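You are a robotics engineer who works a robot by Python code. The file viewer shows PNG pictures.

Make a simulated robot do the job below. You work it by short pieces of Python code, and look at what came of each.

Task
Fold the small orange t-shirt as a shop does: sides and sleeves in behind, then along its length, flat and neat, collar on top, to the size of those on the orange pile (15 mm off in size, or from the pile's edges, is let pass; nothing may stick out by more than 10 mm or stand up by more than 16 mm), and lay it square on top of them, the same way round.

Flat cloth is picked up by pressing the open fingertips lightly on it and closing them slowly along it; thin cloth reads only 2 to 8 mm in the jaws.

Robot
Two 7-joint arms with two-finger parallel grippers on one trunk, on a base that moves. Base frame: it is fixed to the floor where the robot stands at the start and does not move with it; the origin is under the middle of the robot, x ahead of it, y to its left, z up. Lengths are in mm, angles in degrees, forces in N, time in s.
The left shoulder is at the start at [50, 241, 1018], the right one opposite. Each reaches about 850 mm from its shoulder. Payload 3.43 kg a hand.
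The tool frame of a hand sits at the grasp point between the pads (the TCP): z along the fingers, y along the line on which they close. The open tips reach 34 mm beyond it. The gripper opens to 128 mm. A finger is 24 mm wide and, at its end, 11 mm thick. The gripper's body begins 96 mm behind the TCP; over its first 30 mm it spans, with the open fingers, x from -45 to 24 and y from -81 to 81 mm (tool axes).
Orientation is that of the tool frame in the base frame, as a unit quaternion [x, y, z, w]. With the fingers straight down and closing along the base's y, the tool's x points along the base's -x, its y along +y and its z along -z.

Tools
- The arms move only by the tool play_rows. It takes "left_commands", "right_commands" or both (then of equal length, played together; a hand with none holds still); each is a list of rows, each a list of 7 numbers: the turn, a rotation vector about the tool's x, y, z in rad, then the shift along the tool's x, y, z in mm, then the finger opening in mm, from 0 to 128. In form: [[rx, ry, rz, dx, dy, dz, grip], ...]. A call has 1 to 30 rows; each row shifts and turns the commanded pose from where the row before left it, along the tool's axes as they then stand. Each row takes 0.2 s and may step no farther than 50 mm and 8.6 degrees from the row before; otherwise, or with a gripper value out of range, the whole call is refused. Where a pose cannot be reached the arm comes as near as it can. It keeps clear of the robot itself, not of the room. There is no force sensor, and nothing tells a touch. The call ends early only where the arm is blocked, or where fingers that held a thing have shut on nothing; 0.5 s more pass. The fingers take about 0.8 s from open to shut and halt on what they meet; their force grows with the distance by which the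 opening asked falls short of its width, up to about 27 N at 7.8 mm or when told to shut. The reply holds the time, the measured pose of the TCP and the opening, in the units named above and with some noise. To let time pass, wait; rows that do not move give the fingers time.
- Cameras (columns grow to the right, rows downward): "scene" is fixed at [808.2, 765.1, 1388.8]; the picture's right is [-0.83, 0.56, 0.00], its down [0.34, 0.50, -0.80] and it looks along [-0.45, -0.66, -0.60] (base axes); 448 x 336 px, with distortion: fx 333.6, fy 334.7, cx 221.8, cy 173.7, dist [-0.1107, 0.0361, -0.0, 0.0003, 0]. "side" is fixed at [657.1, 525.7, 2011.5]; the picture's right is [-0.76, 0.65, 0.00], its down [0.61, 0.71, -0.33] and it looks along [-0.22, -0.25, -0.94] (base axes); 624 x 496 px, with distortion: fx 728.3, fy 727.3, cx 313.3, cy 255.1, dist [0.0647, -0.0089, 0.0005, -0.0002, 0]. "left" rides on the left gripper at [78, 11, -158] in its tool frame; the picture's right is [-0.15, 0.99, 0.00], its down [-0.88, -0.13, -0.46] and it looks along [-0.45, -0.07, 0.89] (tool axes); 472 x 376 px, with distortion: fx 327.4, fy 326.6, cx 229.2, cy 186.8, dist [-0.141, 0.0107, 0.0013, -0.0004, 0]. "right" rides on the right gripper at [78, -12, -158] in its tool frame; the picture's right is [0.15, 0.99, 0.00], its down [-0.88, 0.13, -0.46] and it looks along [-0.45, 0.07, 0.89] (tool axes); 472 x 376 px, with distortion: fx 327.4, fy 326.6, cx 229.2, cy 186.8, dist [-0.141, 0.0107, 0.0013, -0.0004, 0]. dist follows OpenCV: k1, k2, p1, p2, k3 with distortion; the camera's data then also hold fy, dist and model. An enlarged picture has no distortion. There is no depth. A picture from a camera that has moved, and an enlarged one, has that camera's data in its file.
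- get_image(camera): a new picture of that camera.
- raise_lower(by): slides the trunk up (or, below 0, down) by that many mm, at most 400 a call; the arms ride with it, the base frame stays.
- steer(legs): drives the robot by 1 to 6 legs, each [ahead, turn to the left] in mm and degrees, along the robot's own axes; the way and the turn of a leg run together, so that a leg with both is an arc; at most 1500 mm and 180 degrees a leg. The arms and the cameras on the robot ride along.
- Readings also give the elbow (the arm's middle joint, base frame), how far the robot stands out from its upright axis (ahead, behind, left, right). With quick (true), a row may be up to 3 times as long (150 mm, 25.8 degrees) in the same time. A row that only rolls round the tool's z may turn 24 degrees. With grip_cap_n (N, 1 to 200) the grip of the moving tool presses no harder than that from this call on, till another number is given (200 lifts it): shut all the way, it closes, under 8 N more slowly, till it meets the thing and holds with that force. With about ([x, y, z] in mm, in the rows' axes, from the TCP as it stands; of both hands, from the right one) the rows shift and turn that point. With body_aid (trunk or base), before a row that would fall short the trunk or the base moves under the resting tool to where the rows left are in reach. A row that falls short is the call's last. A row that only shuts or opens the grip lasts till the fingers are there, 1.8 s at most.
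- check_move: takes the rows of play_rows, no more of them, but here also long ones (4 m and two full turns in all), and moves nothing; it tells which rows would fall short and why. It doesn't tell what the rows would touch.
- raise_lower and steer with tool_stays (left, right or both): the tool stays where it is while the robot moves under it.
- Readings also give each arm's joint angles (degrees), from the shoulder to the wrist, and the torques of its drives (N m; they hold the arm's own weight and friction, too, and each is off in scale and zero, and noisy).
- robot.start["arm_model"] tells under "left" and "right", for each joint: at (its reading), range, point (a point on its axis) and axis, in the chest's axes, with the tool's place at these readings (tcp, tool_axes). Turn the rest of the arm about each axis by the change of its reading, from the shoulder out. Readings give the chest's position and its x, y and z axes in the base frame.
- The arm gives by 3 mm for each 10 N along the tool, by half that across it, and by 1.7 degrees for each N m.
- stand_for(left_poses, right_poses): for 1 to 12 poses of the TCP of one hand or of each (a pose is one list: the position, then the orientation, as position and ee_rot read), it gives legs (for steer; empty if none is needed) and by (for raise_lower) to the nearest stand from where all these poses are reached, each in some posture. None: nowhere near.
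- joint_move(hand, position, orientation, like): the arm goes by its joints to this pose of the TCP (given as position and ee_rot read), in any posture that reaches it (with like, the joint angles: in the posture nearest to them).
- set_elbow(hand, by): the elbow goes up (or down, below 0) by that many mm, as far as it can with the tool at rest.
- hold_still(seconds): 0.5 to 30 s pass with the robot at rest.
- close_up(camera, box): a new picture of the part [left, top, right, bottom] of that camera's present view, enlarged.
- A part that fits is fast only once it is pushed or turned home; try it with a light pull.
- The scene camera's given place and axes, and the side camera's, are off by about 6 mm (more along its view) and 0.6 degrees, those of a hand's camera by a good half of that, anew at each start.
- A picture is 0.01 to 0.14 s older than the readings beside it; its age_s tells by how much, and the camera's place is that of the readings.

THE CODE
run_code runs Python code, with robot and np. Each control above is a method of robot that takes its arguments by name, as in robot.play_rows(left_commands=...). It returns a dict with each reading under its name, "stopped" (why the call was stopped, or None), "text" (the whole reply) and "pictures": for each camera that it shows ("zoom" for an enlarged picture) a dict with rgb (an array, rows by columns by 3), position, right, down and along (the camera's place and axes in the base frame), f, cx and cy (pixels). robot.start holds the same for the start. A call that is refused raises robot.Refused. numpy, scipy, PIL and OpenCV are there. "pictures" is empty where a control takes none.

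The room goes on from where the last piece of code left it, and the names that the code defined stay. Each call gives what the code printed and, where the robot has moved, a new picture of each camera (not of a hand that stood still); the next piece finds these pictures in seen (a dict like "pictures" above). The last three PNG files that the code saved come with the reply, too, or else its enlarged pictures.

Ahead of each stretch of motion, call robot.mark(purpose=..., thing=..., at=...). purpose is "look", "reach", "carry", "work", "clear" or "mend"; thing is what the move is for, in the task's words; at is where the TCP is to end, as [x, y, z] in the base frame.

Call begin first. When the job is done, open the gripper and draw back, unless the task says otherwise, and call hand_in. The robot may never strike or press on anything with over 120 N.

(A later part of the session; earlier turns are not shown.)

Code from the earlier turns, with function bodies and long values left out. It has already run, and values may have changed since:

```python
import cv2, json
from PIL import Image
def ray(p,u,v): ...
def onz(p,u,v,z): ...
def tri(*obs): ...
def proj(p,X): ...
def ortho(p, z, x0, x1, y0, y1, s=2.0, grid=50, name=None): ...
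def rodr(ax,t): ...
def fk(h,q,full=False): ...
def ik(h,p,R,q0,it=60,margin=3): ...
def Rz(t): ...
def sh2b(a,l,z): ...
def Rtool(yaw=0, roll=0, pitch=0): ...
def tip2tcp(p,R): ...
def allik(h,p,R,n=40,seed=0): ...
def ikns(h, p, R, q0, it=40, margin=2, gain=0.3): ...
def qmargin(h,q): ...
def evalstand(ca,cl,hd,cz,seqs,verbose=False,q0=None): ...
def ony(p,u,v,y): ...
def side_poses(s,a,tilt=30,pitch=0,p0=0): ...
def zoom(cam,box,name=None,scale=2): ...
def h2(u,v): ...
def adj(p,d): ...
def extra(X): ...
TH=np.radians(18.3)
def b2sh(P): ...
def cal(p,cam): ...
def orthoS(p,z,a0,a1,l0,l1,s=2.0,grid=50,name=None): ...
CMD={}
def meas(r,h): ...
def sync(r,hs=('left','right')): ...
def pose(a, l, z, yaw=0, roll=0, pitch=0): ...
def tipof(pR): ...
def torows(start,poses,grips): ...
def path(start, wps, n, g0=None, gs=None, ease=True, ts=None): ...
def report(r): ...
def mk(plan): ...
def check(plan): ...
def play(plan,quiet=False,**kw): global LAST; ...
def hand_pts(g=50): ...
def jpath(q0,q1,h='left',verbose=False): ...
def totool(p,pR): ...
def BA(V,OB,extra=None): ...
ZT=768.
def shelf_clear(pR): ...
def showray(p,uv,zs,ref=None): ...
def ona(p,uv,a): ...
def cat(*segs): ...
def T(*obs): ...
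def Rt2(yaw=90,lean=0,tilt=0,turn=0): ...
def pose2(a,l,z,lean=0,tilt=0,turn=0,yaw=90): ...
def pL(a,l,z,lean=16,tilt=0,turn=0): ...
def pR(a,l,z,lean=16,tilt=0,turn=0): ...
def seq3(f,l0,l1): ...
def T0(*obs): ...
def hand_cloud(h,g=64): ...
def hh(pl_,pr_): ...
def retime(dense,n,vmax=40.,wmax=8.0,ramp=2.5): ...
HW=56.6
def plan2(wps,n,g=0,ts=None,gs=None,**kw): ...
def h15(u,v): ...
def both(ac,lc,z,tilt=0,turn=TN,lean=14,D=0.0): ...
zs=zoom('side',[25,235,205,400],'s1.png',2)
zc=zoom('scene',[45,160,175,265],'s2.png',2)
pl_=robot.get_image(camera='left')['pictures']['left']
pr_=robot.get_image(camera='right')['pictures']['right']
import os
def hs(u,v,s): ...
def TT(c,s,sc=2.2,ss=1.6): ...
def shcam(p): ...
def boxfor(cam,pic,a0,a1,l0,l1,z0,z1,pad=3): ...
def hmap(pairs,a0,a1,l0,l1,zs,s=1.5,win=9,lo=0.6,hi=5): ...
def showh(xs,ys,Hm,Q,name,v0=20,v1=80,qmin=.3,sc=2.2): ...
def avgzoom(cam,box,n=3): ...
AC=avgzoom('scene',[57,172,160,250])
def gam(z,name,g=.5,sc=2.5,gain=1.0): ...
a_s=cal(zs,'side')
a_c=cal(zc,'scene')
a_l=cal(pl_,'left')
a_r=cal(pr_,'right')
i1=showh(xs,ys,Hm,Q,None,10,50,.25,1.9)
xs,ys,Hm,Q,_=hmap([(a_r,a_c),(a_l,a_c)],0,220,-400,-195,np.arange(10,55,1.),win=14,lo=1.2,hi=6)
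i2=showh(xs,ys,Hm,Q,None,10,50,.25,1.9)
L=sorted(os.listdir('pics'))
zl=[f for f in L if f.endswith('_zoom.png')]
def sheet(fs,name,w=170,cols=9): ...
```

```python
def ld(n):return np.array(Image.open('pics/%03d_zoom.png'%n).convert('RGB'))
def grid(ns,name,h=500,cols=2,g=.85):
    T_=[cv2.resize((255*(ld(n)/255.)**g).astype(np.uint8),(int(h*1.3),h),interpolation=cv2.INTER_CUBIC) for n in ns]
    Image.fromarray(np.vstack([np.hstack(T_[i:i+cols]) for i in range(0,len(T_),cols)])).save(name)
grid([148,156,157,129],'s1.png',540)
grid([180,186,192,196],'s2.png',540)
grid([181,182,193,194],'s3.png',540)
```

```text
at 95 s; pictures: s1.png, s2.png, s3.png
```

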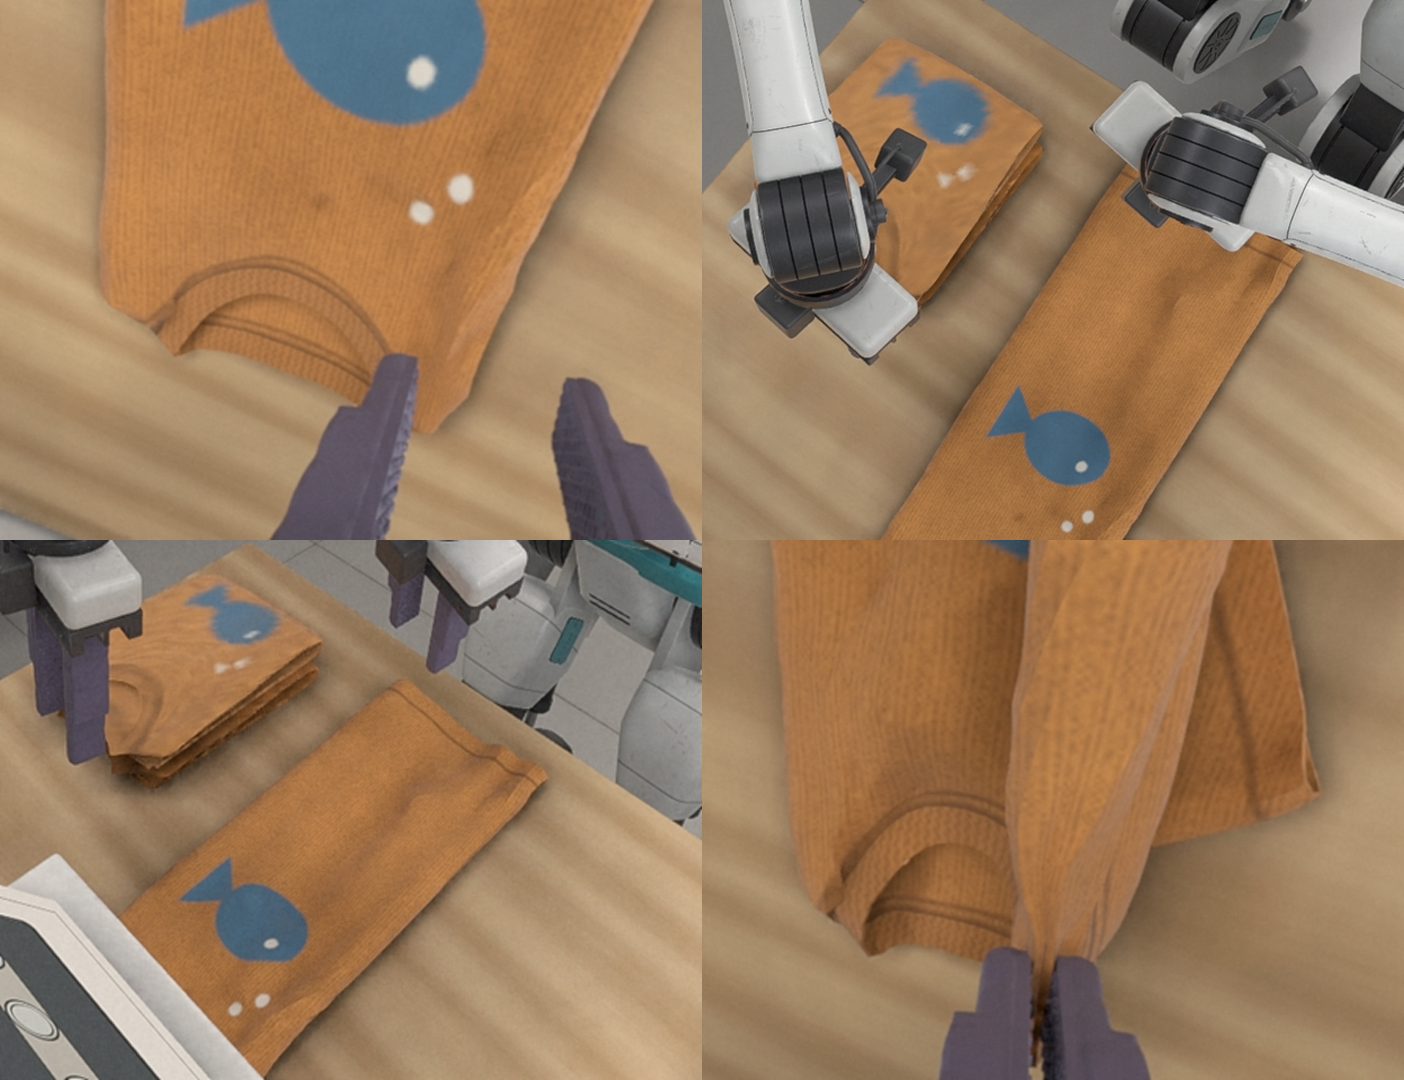

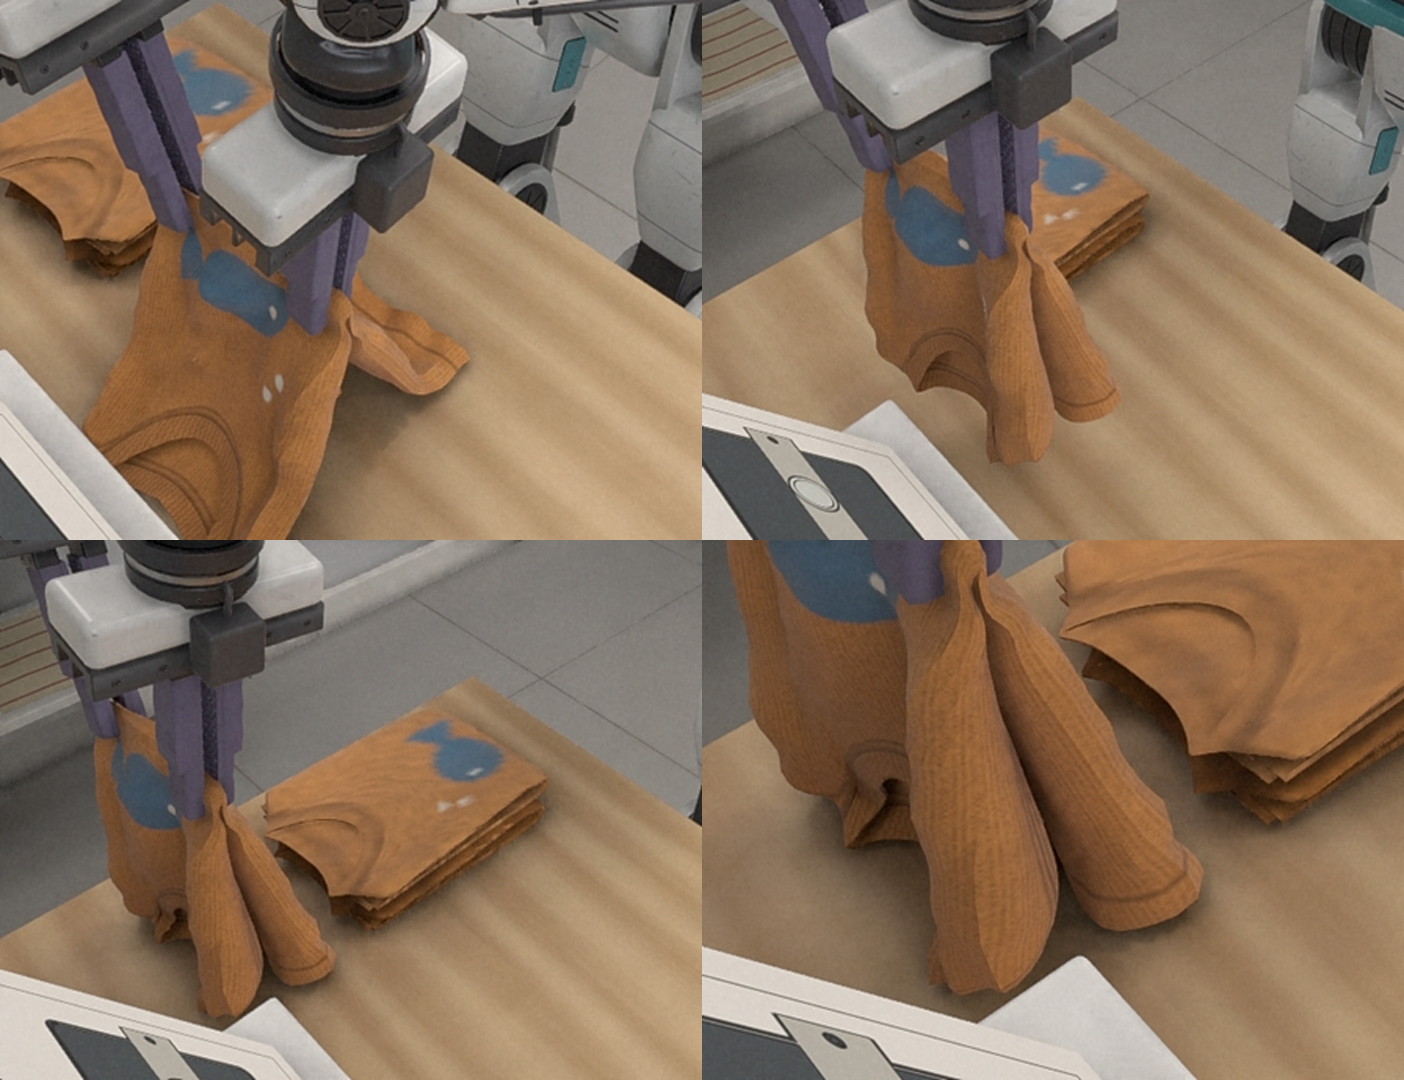

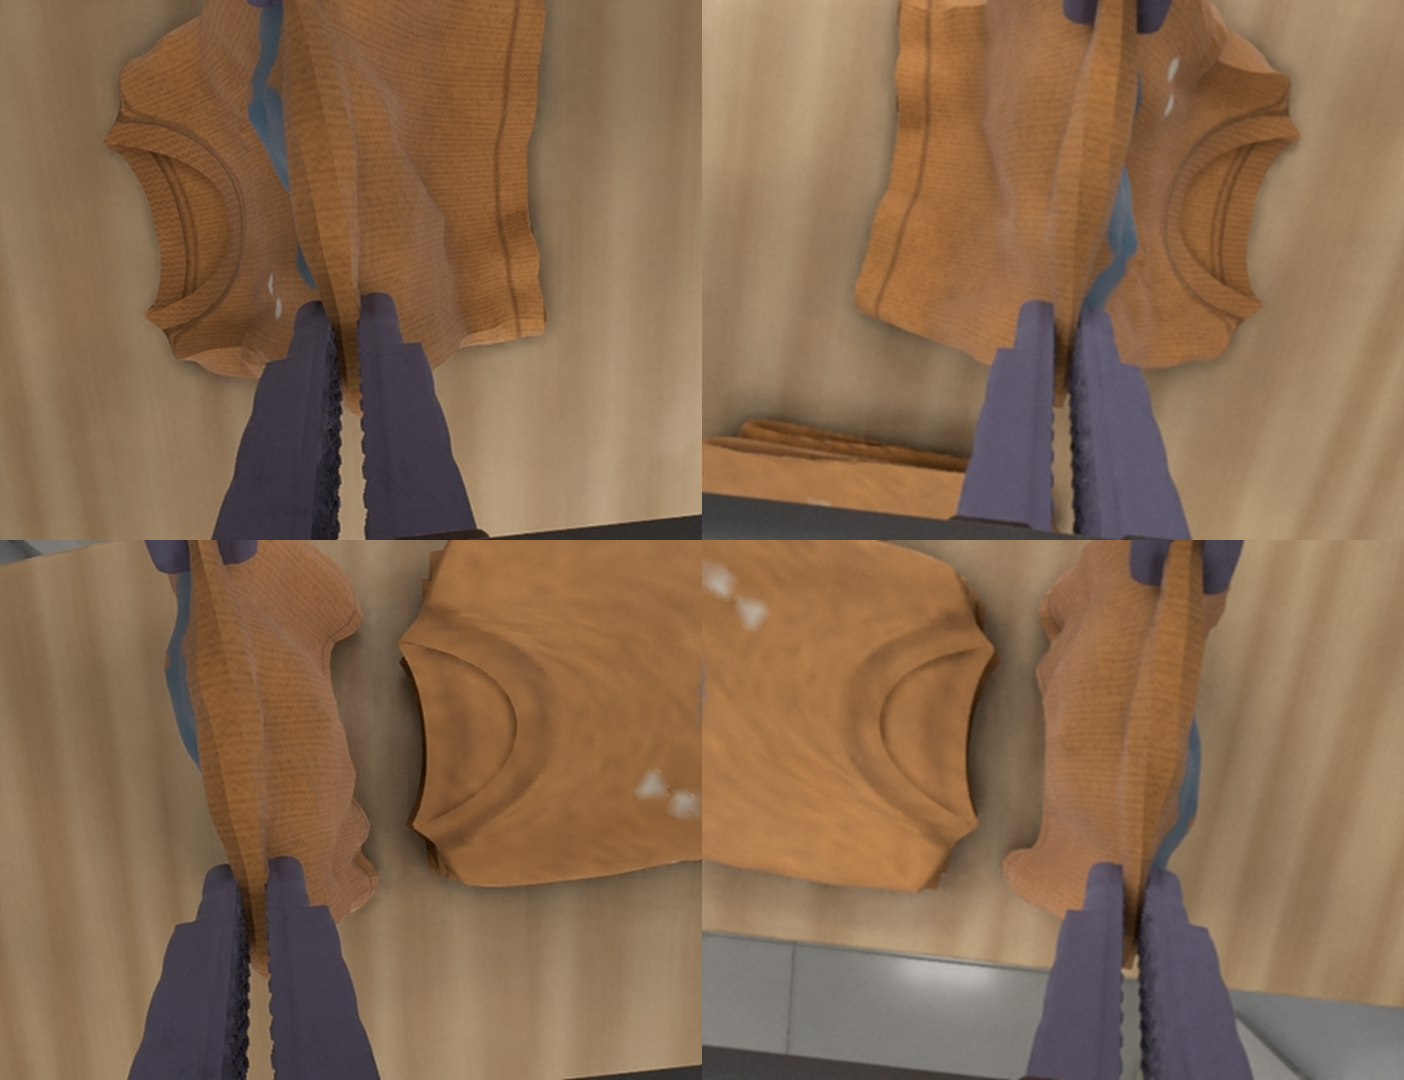

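```python
def ldp(n,kind='zoom'):
    d=json.load(open('pics/%03d_%s.json'%(n,kind)));d['rgb']=np.array(Image.open('pics/%03d_%s.png'%(n,kind)).convert('RGB'));return d
p156=ldp(156);p157=ldp(157);print({k:v for k,v in p156.items() if k!='rgb'})
xs,ys,Hm,Q,_=hmap([(cal(p156,'side'),cal(p157,'scene'))],-10,400,-110,110,np.arange(-5,35,1.),s=1.2,win=16,lo=1.2,hi=6)
i1=showh(xs,ys,Hm,Q,None,0,30,.3,1.9)
i2=orthoS(cal(p157,'scene'),ZT+8,-10,400,-110,110,2.28,50)
h_=min(i1.shape[0],i2.shape[0]);Image.fromarray(np.hstack([i1[:h_],i2[:h_]])).save('s1.png')
```

```text
{'position': [657.1, 525.7, 2011.5], 'right': [-0.7582, 0.652, 0.0], 'down': [0.6144, 0.7144, -0.3348], 'along': [-0.2183, -0.2539, -0.9423], 'f': 1367.3, 'cx': 531.4, 'cy': 47.1, 'age_s': 0.013}
at 95 s; pictures: s1.png
```

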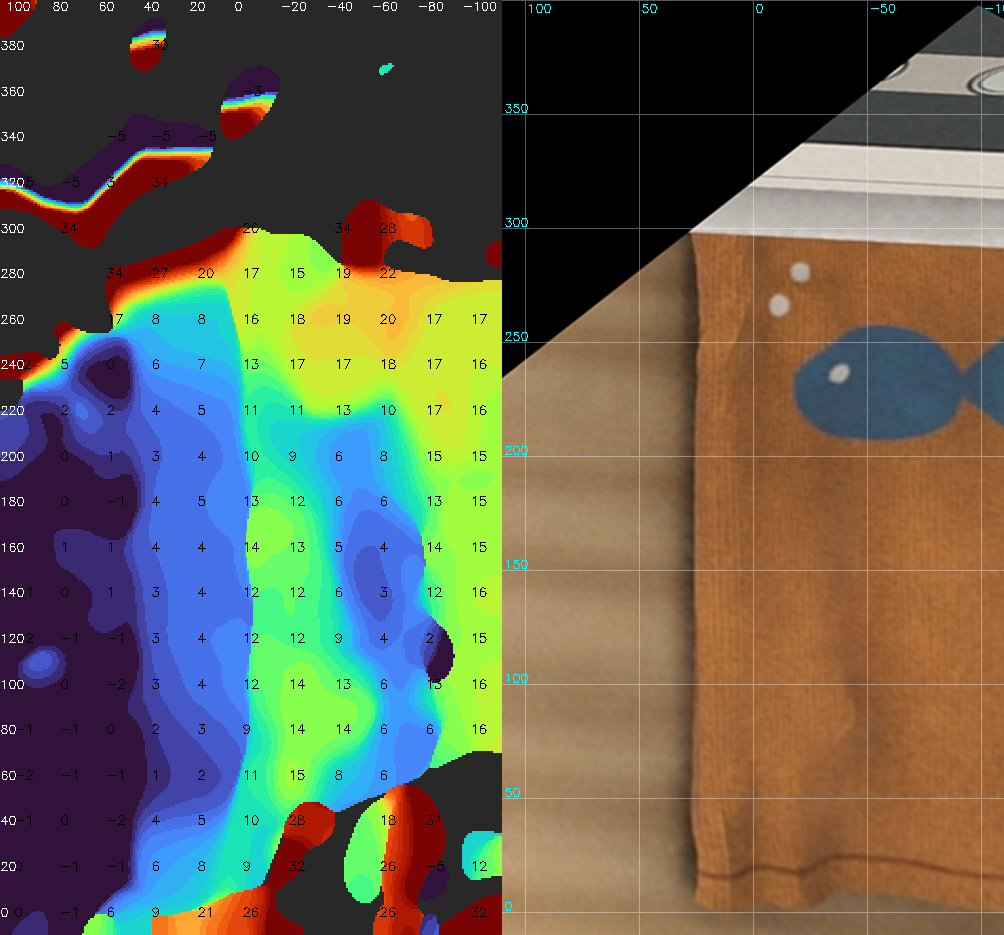

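```python
ps=[('206',cal(ldp(206),'scene')),('212',cal(ldp(212),'scene')),('217',cal(ldp(217),'scene')),('229',cal(ldp(229),'scene')),('now',AC)]
ims=[]
for nm,p_ in ps:
    im=orthoS(p_,ZT+22,0,240,-260,-185,4.0,20);im=(255*np.clip(im/255*1.5,0,1)**.8).astype(np.uint8);cv2.putText(im,nm,(200,40),0,.8,(255,255,255),2);ims.append(im)
Image.fromarray(np.hstack(ims)).save('s1.png')
```

```text
at 95 s; pictures: s1.png
```

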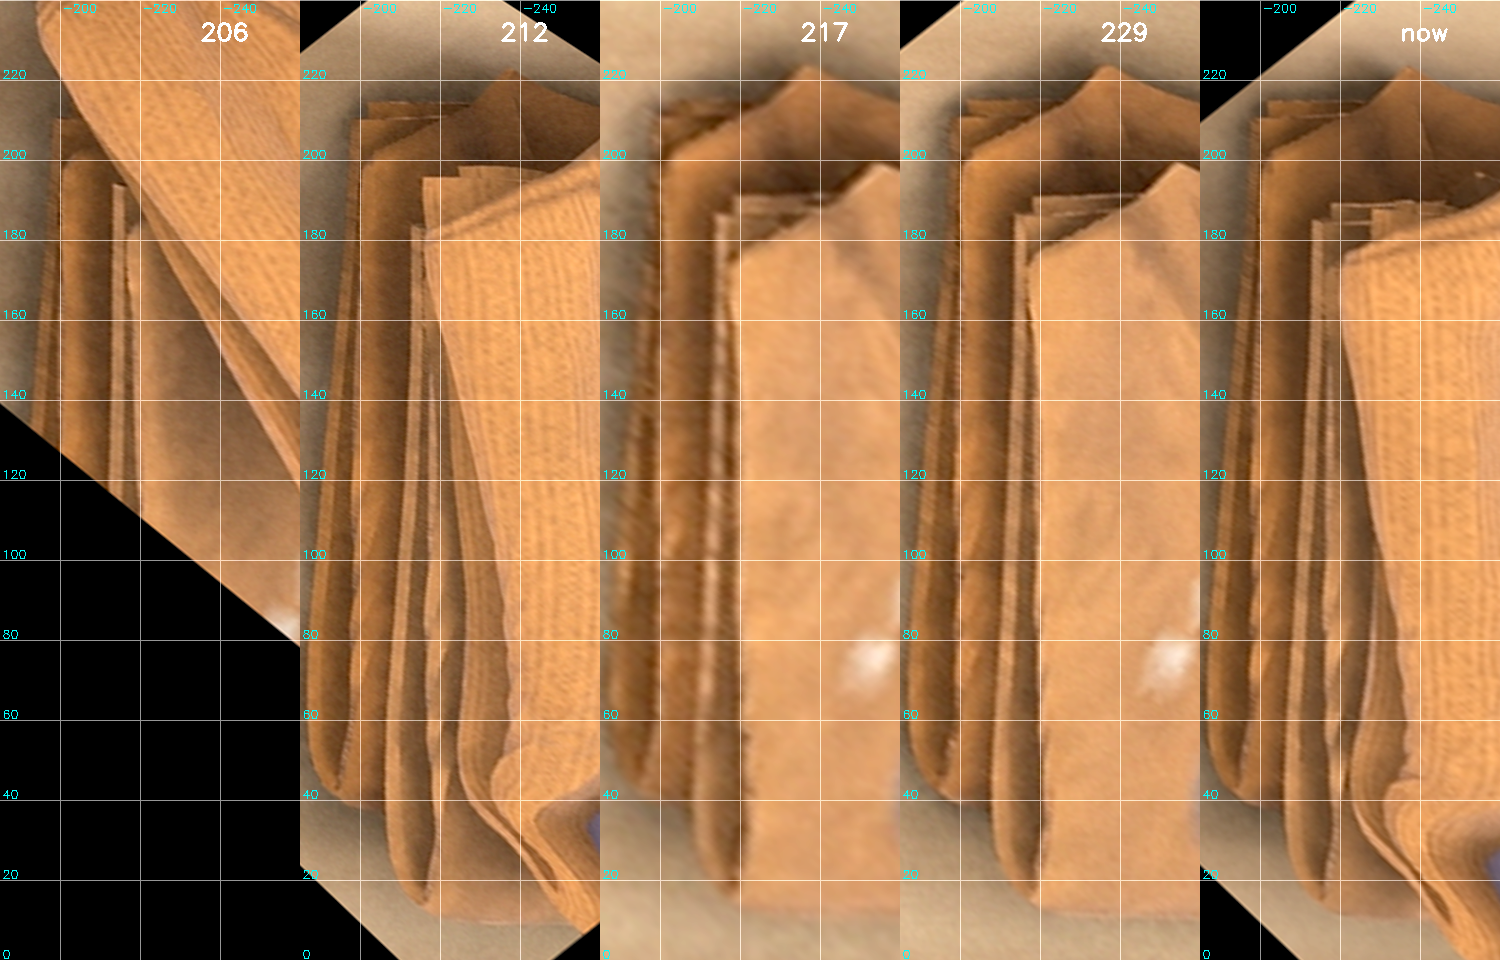

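```python
def totoolh(h,P):
    p,R=CMD[h];return (R.T@(sh2b(P[0],P[1],ZT+P[2])-p)-[0,0,34]).round(1)
P,e=TT((573,82),(535,54));print('ridge at right finger',P,e,totoolh('right',P))
P,e=TT((765,213),(826,252));print('ridge at left finger',P,e,totoolh('left',P))
RL=avgzoom('left',[150,0,330,230],3);RR=avgzoom('right',[150,0,330,230],3)
RS=avgzoom('side',[95,235,195,320],3);RC=avgzoom('scene',[105,170,160,210],3)
def rs(z,h=560):return cv2.resize(z['rgb'],(int(z['rgb'].shape[1]*h/z['rgb'].shape[0]),h),interpolation=cv2.INTER_CUBIC)
Image.fromarray(np.hstack([rs(RL),rs(RR)])).save('s1.png');Image.fromarray(np.hstack([rs(RS),rs(RC)])).save('s2.png')
xs,ys,Hm,Q,_=hmap([(RL,RR)],0,80,-345,-235,np.arange(30,95,1.),s=3,win=5,lo=.5,hi=3)
showh(xs,ys,Hm,Q,'s3.png',30,90,.3,3)
```

```text
ridge at right finger [  21.9 -344.9   70.5] [0.3 0.3] [  7.4  -4.6 -17.5]
ridge at left finger [  30.9 -215.    72.9] [1.6 1.6] [-13.1  -1.4 -23.8]
at 95 s; pictures: s1.png, s2.png, s3.png
```

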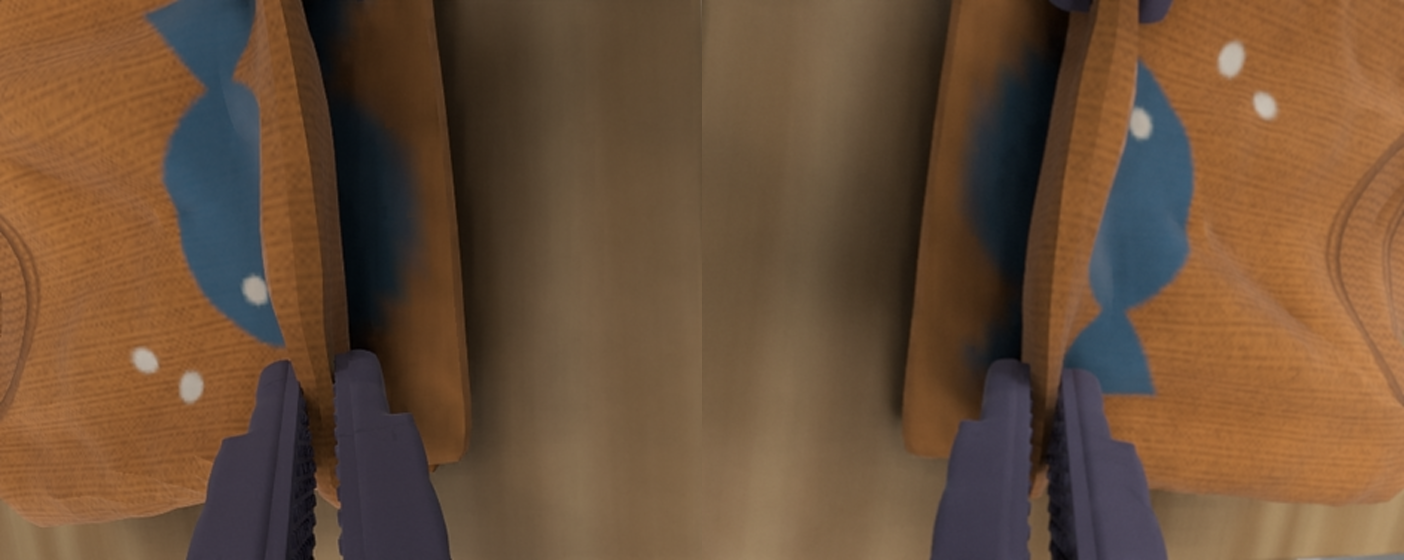

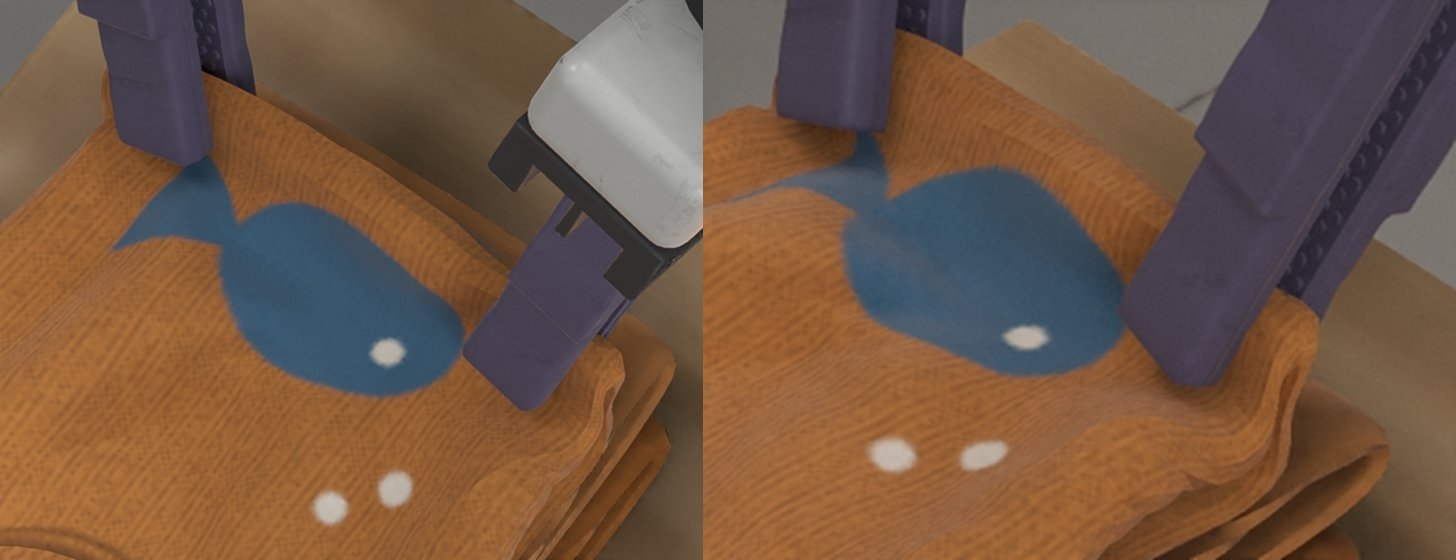

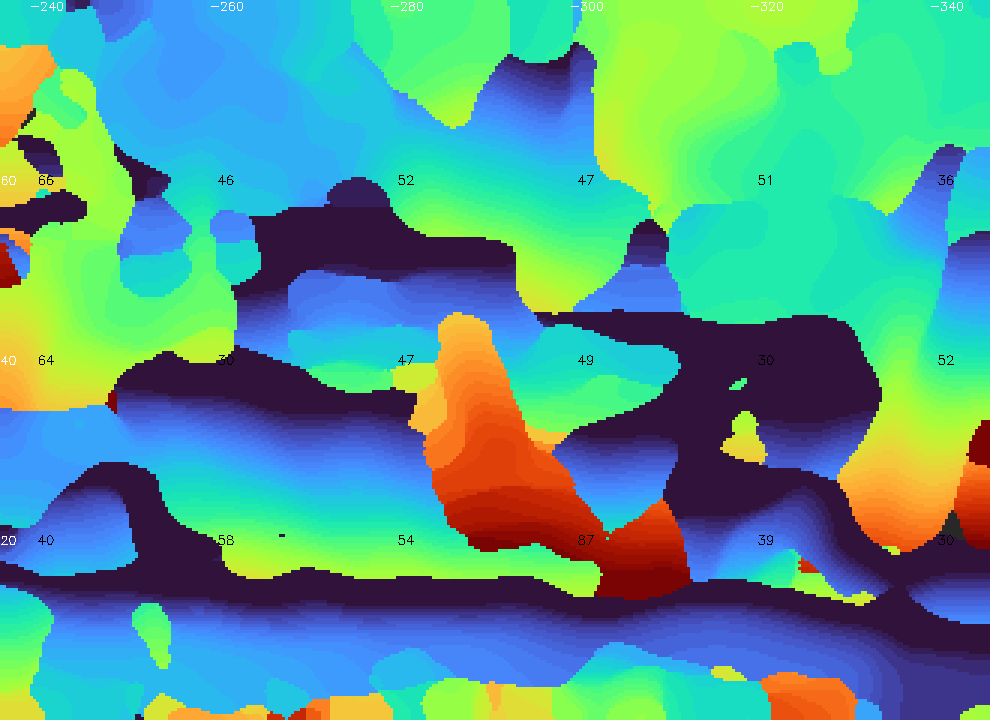

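```python
TU=-1.8
bL,bR=both(39,-291,69,26,TU,16,0)
L1=pL(41.8,-236,58,17,23,TU);L2_=pL(41.5,-262,55,22,22,TU)
lp=cat(path(CMD['left'],[bL],3,0),([bL],[14]),path(bL,[L1],2,14,[34],ease=False),path(L1,[L2_],4,34,[34]))
n=len(lp[0]);rp=path(CMD['right'],[bR],3,0);rp=(rp[0]+[bR]*(n-3),[0]*n)
pl={'left':lp,'right':rp}
print(np.round(lp[1]));rr=check(pl);print([hh(a_,b_) for a_,b_ in zip(lp[0],rp[0])])
def lowest(pR,g):
    p,R=pR;P=np.array([[x,y,34] for x in(-12,12) for y in(-g/2-11,-g/2,g/2,g/2+11)]);W=b2sh(p+P@R.T);W[:,2]-=ZT;return W[W[:,2].argmin()].round(1)
print([lowest(p,max(g,7)) for p,g in zip(*lp)][-5:])
```

```text
[ 0.  0.  0. 14. 24. 34. 34. 34. 34. 34.]
left_commands 10 max step 8.7 2.2
right_commands 10 max step 7.9 2.2
every row is in reach
[42, 42, 42, 42, 44, 45, 45, 42, 40, 40]
[array([  17.8, -223.8,   43.8]), array([  17.7, -227.2,   43.4]), array([  17.7, -236.9,   42.1]), array([  17.6, -246.7,   40.8]), array([  17.6, -250.1,   40.3])]
at 95 s; pictures: scene, side
```

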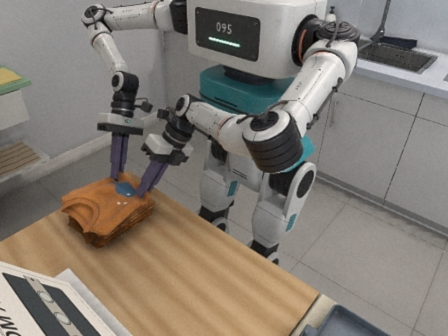

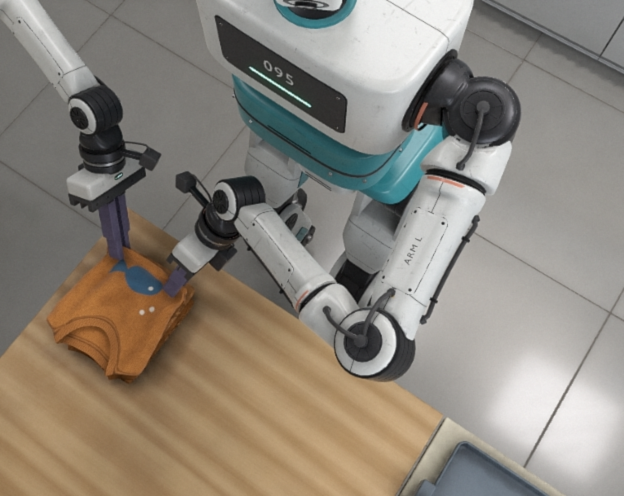

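```python
robot.mark(purpose='mend',thing='small orange t-shirt',at=[float(x) for x in pl['left'][0][-1][0].round()])
r=play(pl)
def ridgeviews():
    global RL,RR,RS,RC
    RL=avgzoom('left',[130,20,330,230],2);RR=avgzoom('right',[130,20,330,230],2)
    RS=avgzoom('side',[95,230,200,325],2);RC=avgzoom('scene',[100,165,162,212],2)
    Image.fromarray(np.hstack([rs(RL),rs(RR)])).save('s1.png');Image.fromarray(np.hstack([rs(RS),rs(RC)])).save('s2.png')
ridgeviews()
```

```text
left tip [  41.6 -261.7   54.7] err [ 0.2  0.3 -0.2] rot [ 0.   0.2 -0.3] gap 34.2 q [  75.   15. -104.  112. -138.   65.   18.] tq [10.32, -0.28, 9.51, 2.85, -0.47, -0.25, 0.07]
right tip [  37.  -348.2   69. ] err [-0.3 -0.5 -0.5] rot [-0.1 -0.1 -0. ] gap 6.8 q [  88.   64. -118.  133. -137.   47.  -11.] tq [8.22, -0.27, 5.0, 1.42, -0.27, -0.24, 0.02]
clock 102.5 stopped None chest [209.0, 62.1, 1198.9] [205.9, 61.2, 13.5]
at 103 s; pictures: scene, right, left, side, s1.png, s2.png
```

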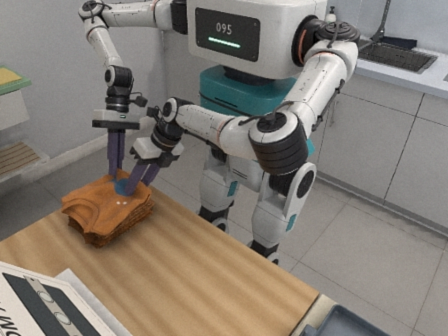

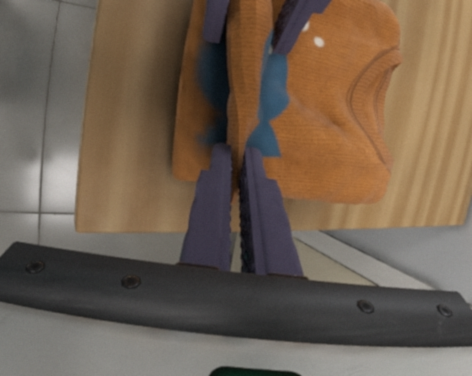

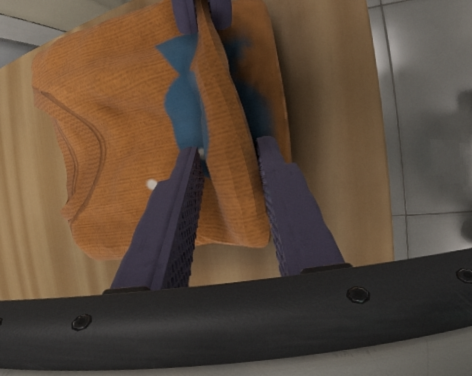

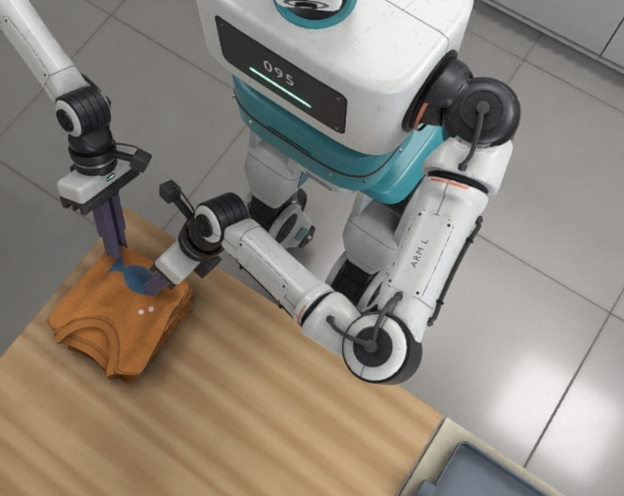

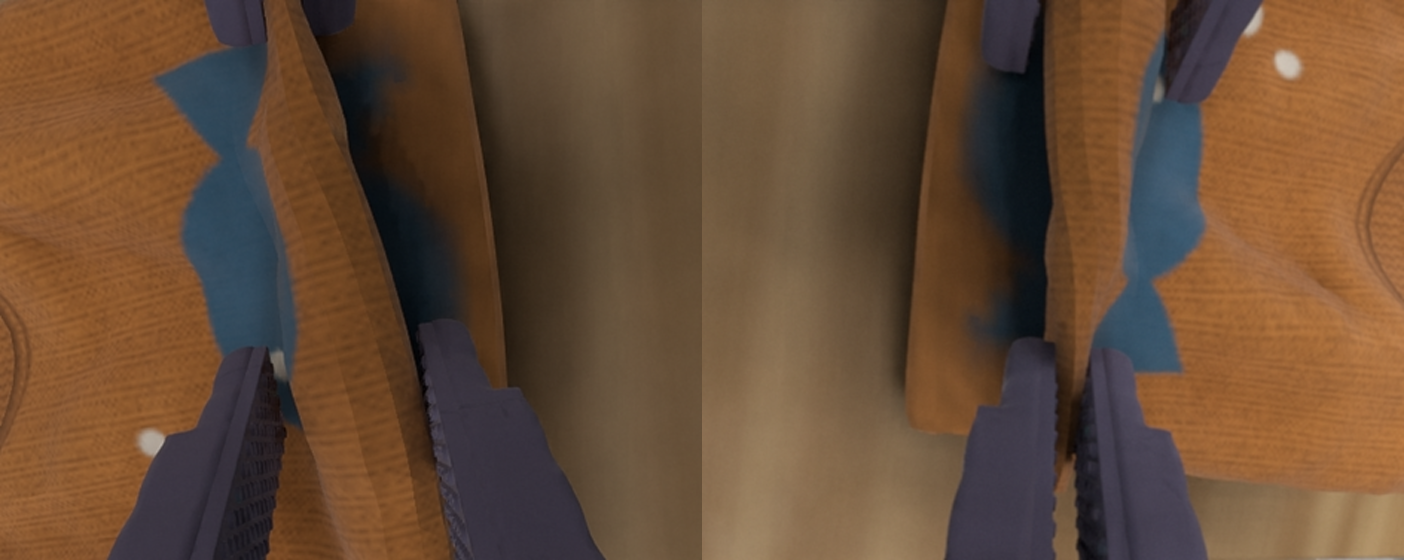

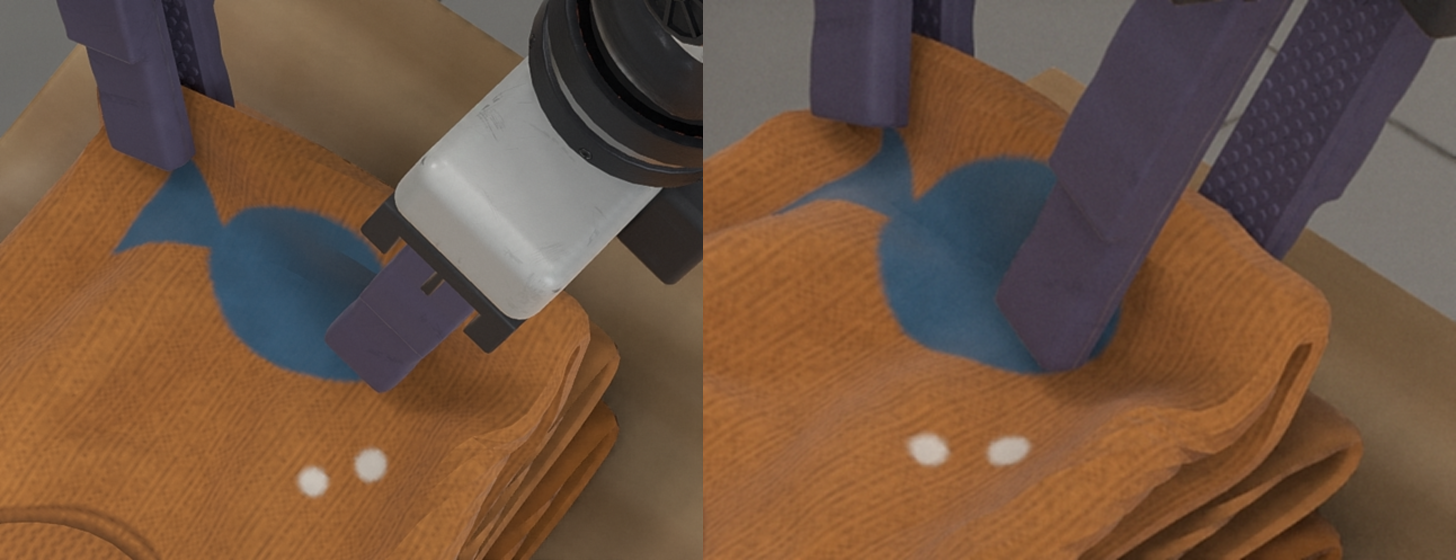

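```python
sC=560/333;sS=560/497;sH=560/376
P,e=T0((RC,*hs(1322-703,298,sC)),(RS,*hs(585,315,sS)));print('ridge left end',P,e,totoolh('left',P))
P,e=T0((RC,*hs(1306-703,345,sC)),(RS,*hs(583,338,sS)));print('inner loop top',P,e,totoolh('left',P))
for uv in((1200-703,192),(1270-703,255),(1085-703,120)):
    for a_ in(24,30):
        o,d=ray(RC,*hs(*uv,sC));o=b2sh(o);d=Rz(TH).T@d;t=(a_-o[0])/d[0];P=o+t*d-[0,0,ZT];print(uv,P.round(1),totoolh('left',P))
xs,ys,Hm,Q,_=hmap([(RS,RC),(RS,RL)],0,110,-380,-200,np.arange(35,95,1.),s=2.5,win=7,lo=.5,hi=3)
showh(xs,ys,Hm,Q,'s3.png',35,90,.25,2.4)
```

```text
ridge left end [  21.3 -213.9   70.1] [0.7 0.7] [-35.7  14.5 -38.3]
inner loop top [  26.1 -214.4   59.4] [1.6 1.6] [-39.8  14.  -27.3]
(497, 192) [  24.  -249.4   84.3] [  1.5   5.6 -35.9]
(497, 192) [  30.  -240.9   92.1] [ -4.6  -2.6 -43.9]
(567, 255) [  24.  -227.6   77.1] [-21.1   8.9 -38.1]
(567, 255) [  30.  -219.5   85. ] [-26.9   0.6 -46.1]
(382, 120) [  24.  -288.1   86.3] [ 37.9   3.7 -22.7]
(382, 120) [  30.  -279.1   94.1] [ 31.3  -4.5 -30.9]
at 103 s; pictures: s3.png
```

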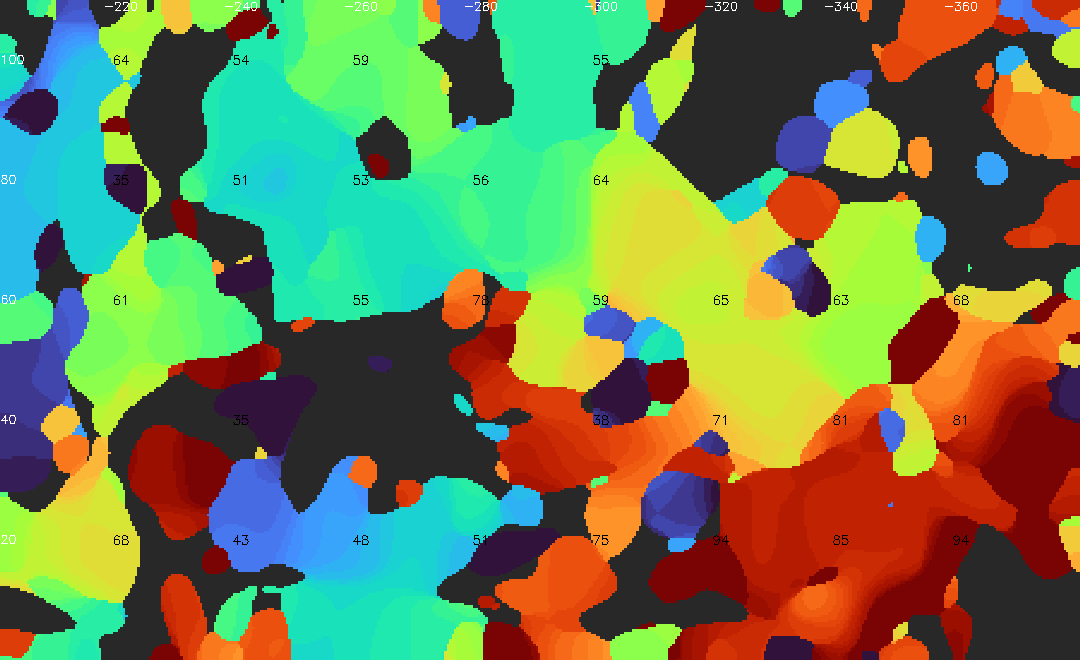

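```python
L3=pL(40.5,-263.5,55,22,22,TU)
lp=cat(path(CMD['left'],[L3],2,34,[26],ease=False),([L3]*3,[20,14,0]))
pl={'left':lp};rr=check(pl)
robot.mark(purpose='mend',thing='small orange t-shirt',at=[float(x) for x in L3[0].round()])
r=play(pl);ridgeviews()
```

```text
left_commands 5 max step 0.9 0.0
every row is in reach
left tip [  40.8 -263.5   54.6] err [ 0.4 -0.  -0.3] rot [ 0.1  0.1 -0.2] gap 7.9 q [  75.   15. -103.  112. -138.   65.   18.] tq [10.42, -1.02, 9.47, 2.79, -0.36, -0.35, 0.04]
right tip [  37.  -348.3   69. ] err [-0.3 -0.5 -0.5] rot [-0.3 -0.1 -0. ] gap 6.8 q [  88.   64. -118.  133. -137.   47.  -11.] tq [8.31, -0.26, 5.09, 1.33, -0.29, -0.24, 0.04]
clock 109.7 stopped None chest [209.1, 62.1, 1198.9] [205.9, 61.2, 13.5]
at 110 s; pictures: scene, left, side, s1.png, s2.png
```

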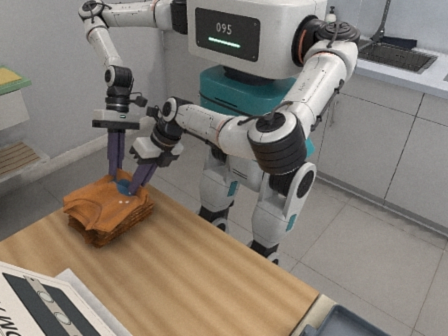

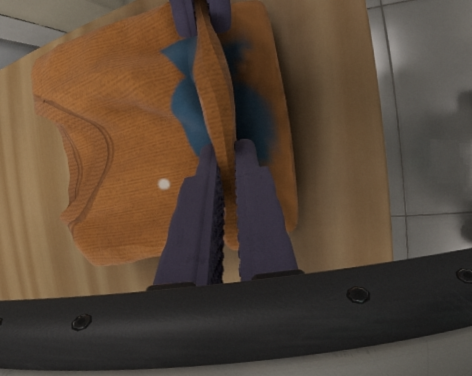

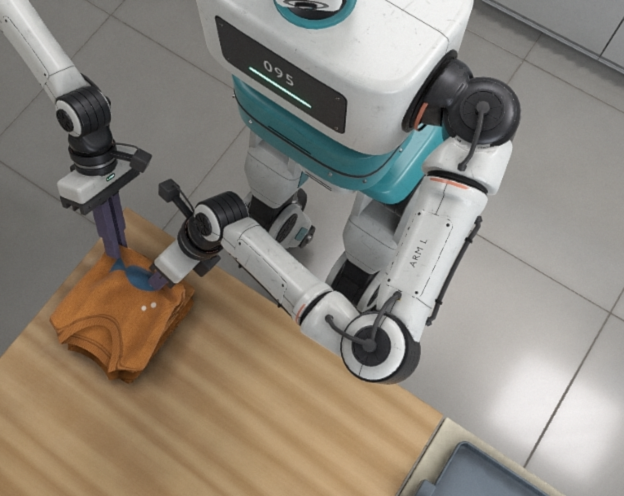

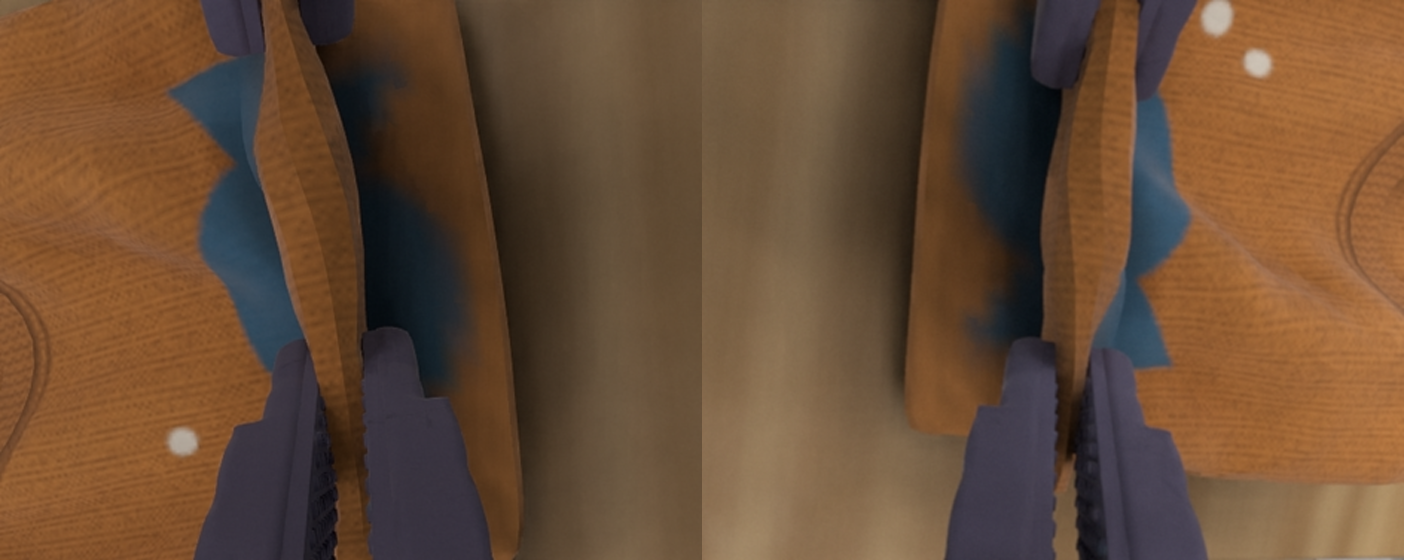

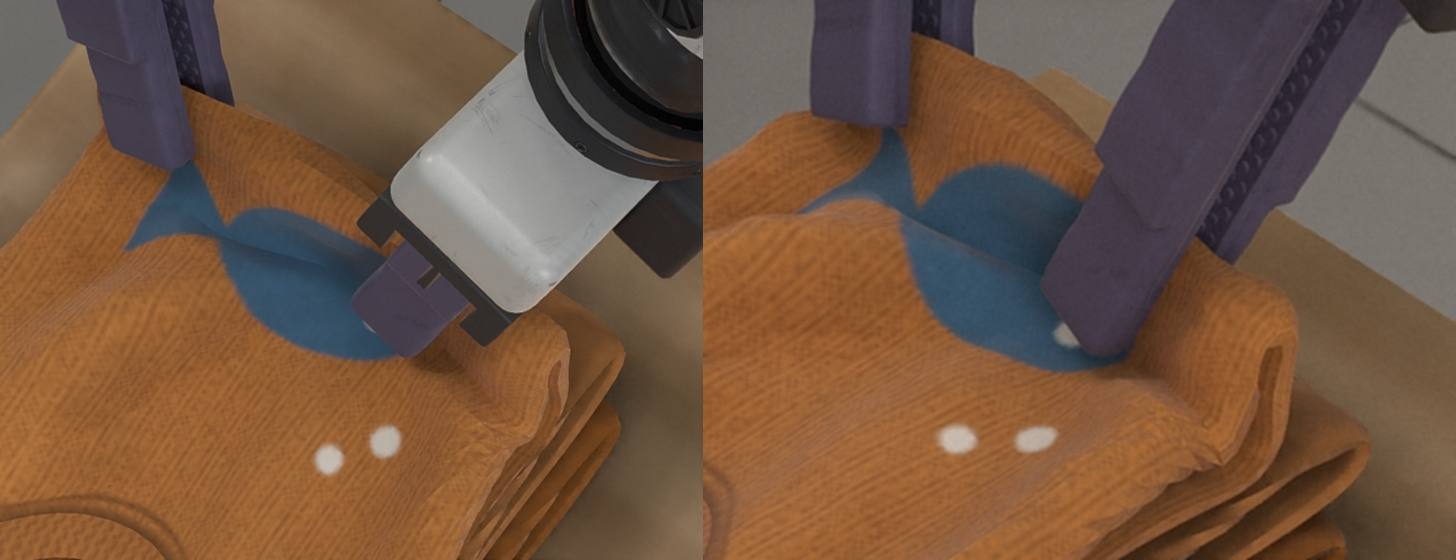

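```python
R1_=pR(37.5,-346,59,17.5,23,TU);R2_=pR(38,-320.5,55.5,22,22,TU)
r0=CMD['right']
rp=cat(([r0],[14]),path(r0,[R1_],2,14,[36],ease=False),path(R1_,[R2_],4,36,[36]))
pl={'right':rp};rr=check(pl);H_=[hh(CMD['left'],b_) for b_ in rp[0]];print(H_,[lowest(p,g) for p,g in zip(*rp)][-2:])
if 'every row is in reach' in rr['text'] and min(H_)>=24:
    robot.mark(purpose='mend',thing='small orange t-shirt',at=[float(x) for x in R2_[0].round()])
    r=play(pl);ridgeviews()
```

```text
right_commands 7 max step 8.6 1.7
every row is in reach
[38, 40, 41, 40, 38, 34, 33] [array([  12.4, -334.2,   41. ]), array([  12.5, -330.8,   40.5])]
left tip [  40.8 -263.6   54.6] err [ 0.4 -0.1 -0.3] rot [ 0.1  0.1 -0.2] gap 7.9 q [  75.   15. -103.  112. -138.   65.   18.] tq [10.48, -1.03, 9.51, 2.8, -0.37, -0.38, 0.04]
right tip [  37.7 -321.2   54.8] err [-0.4 -0.5 -0.7] rot [-0.2 -0.3 -0.2] gap 35.9 q [  86.   61. -117.  128. -130.   40.  -15.] tq [8.3, -0.21, 5.32, 1.36, -0.21, -0.4, 0.07]
clock 111.7 stopped None chest [209.0, 62.0, 1198.9] [205.9, 61.2, 13.5]
at 112 s; pictures: scene, right, side, s1.png, s2.png
```

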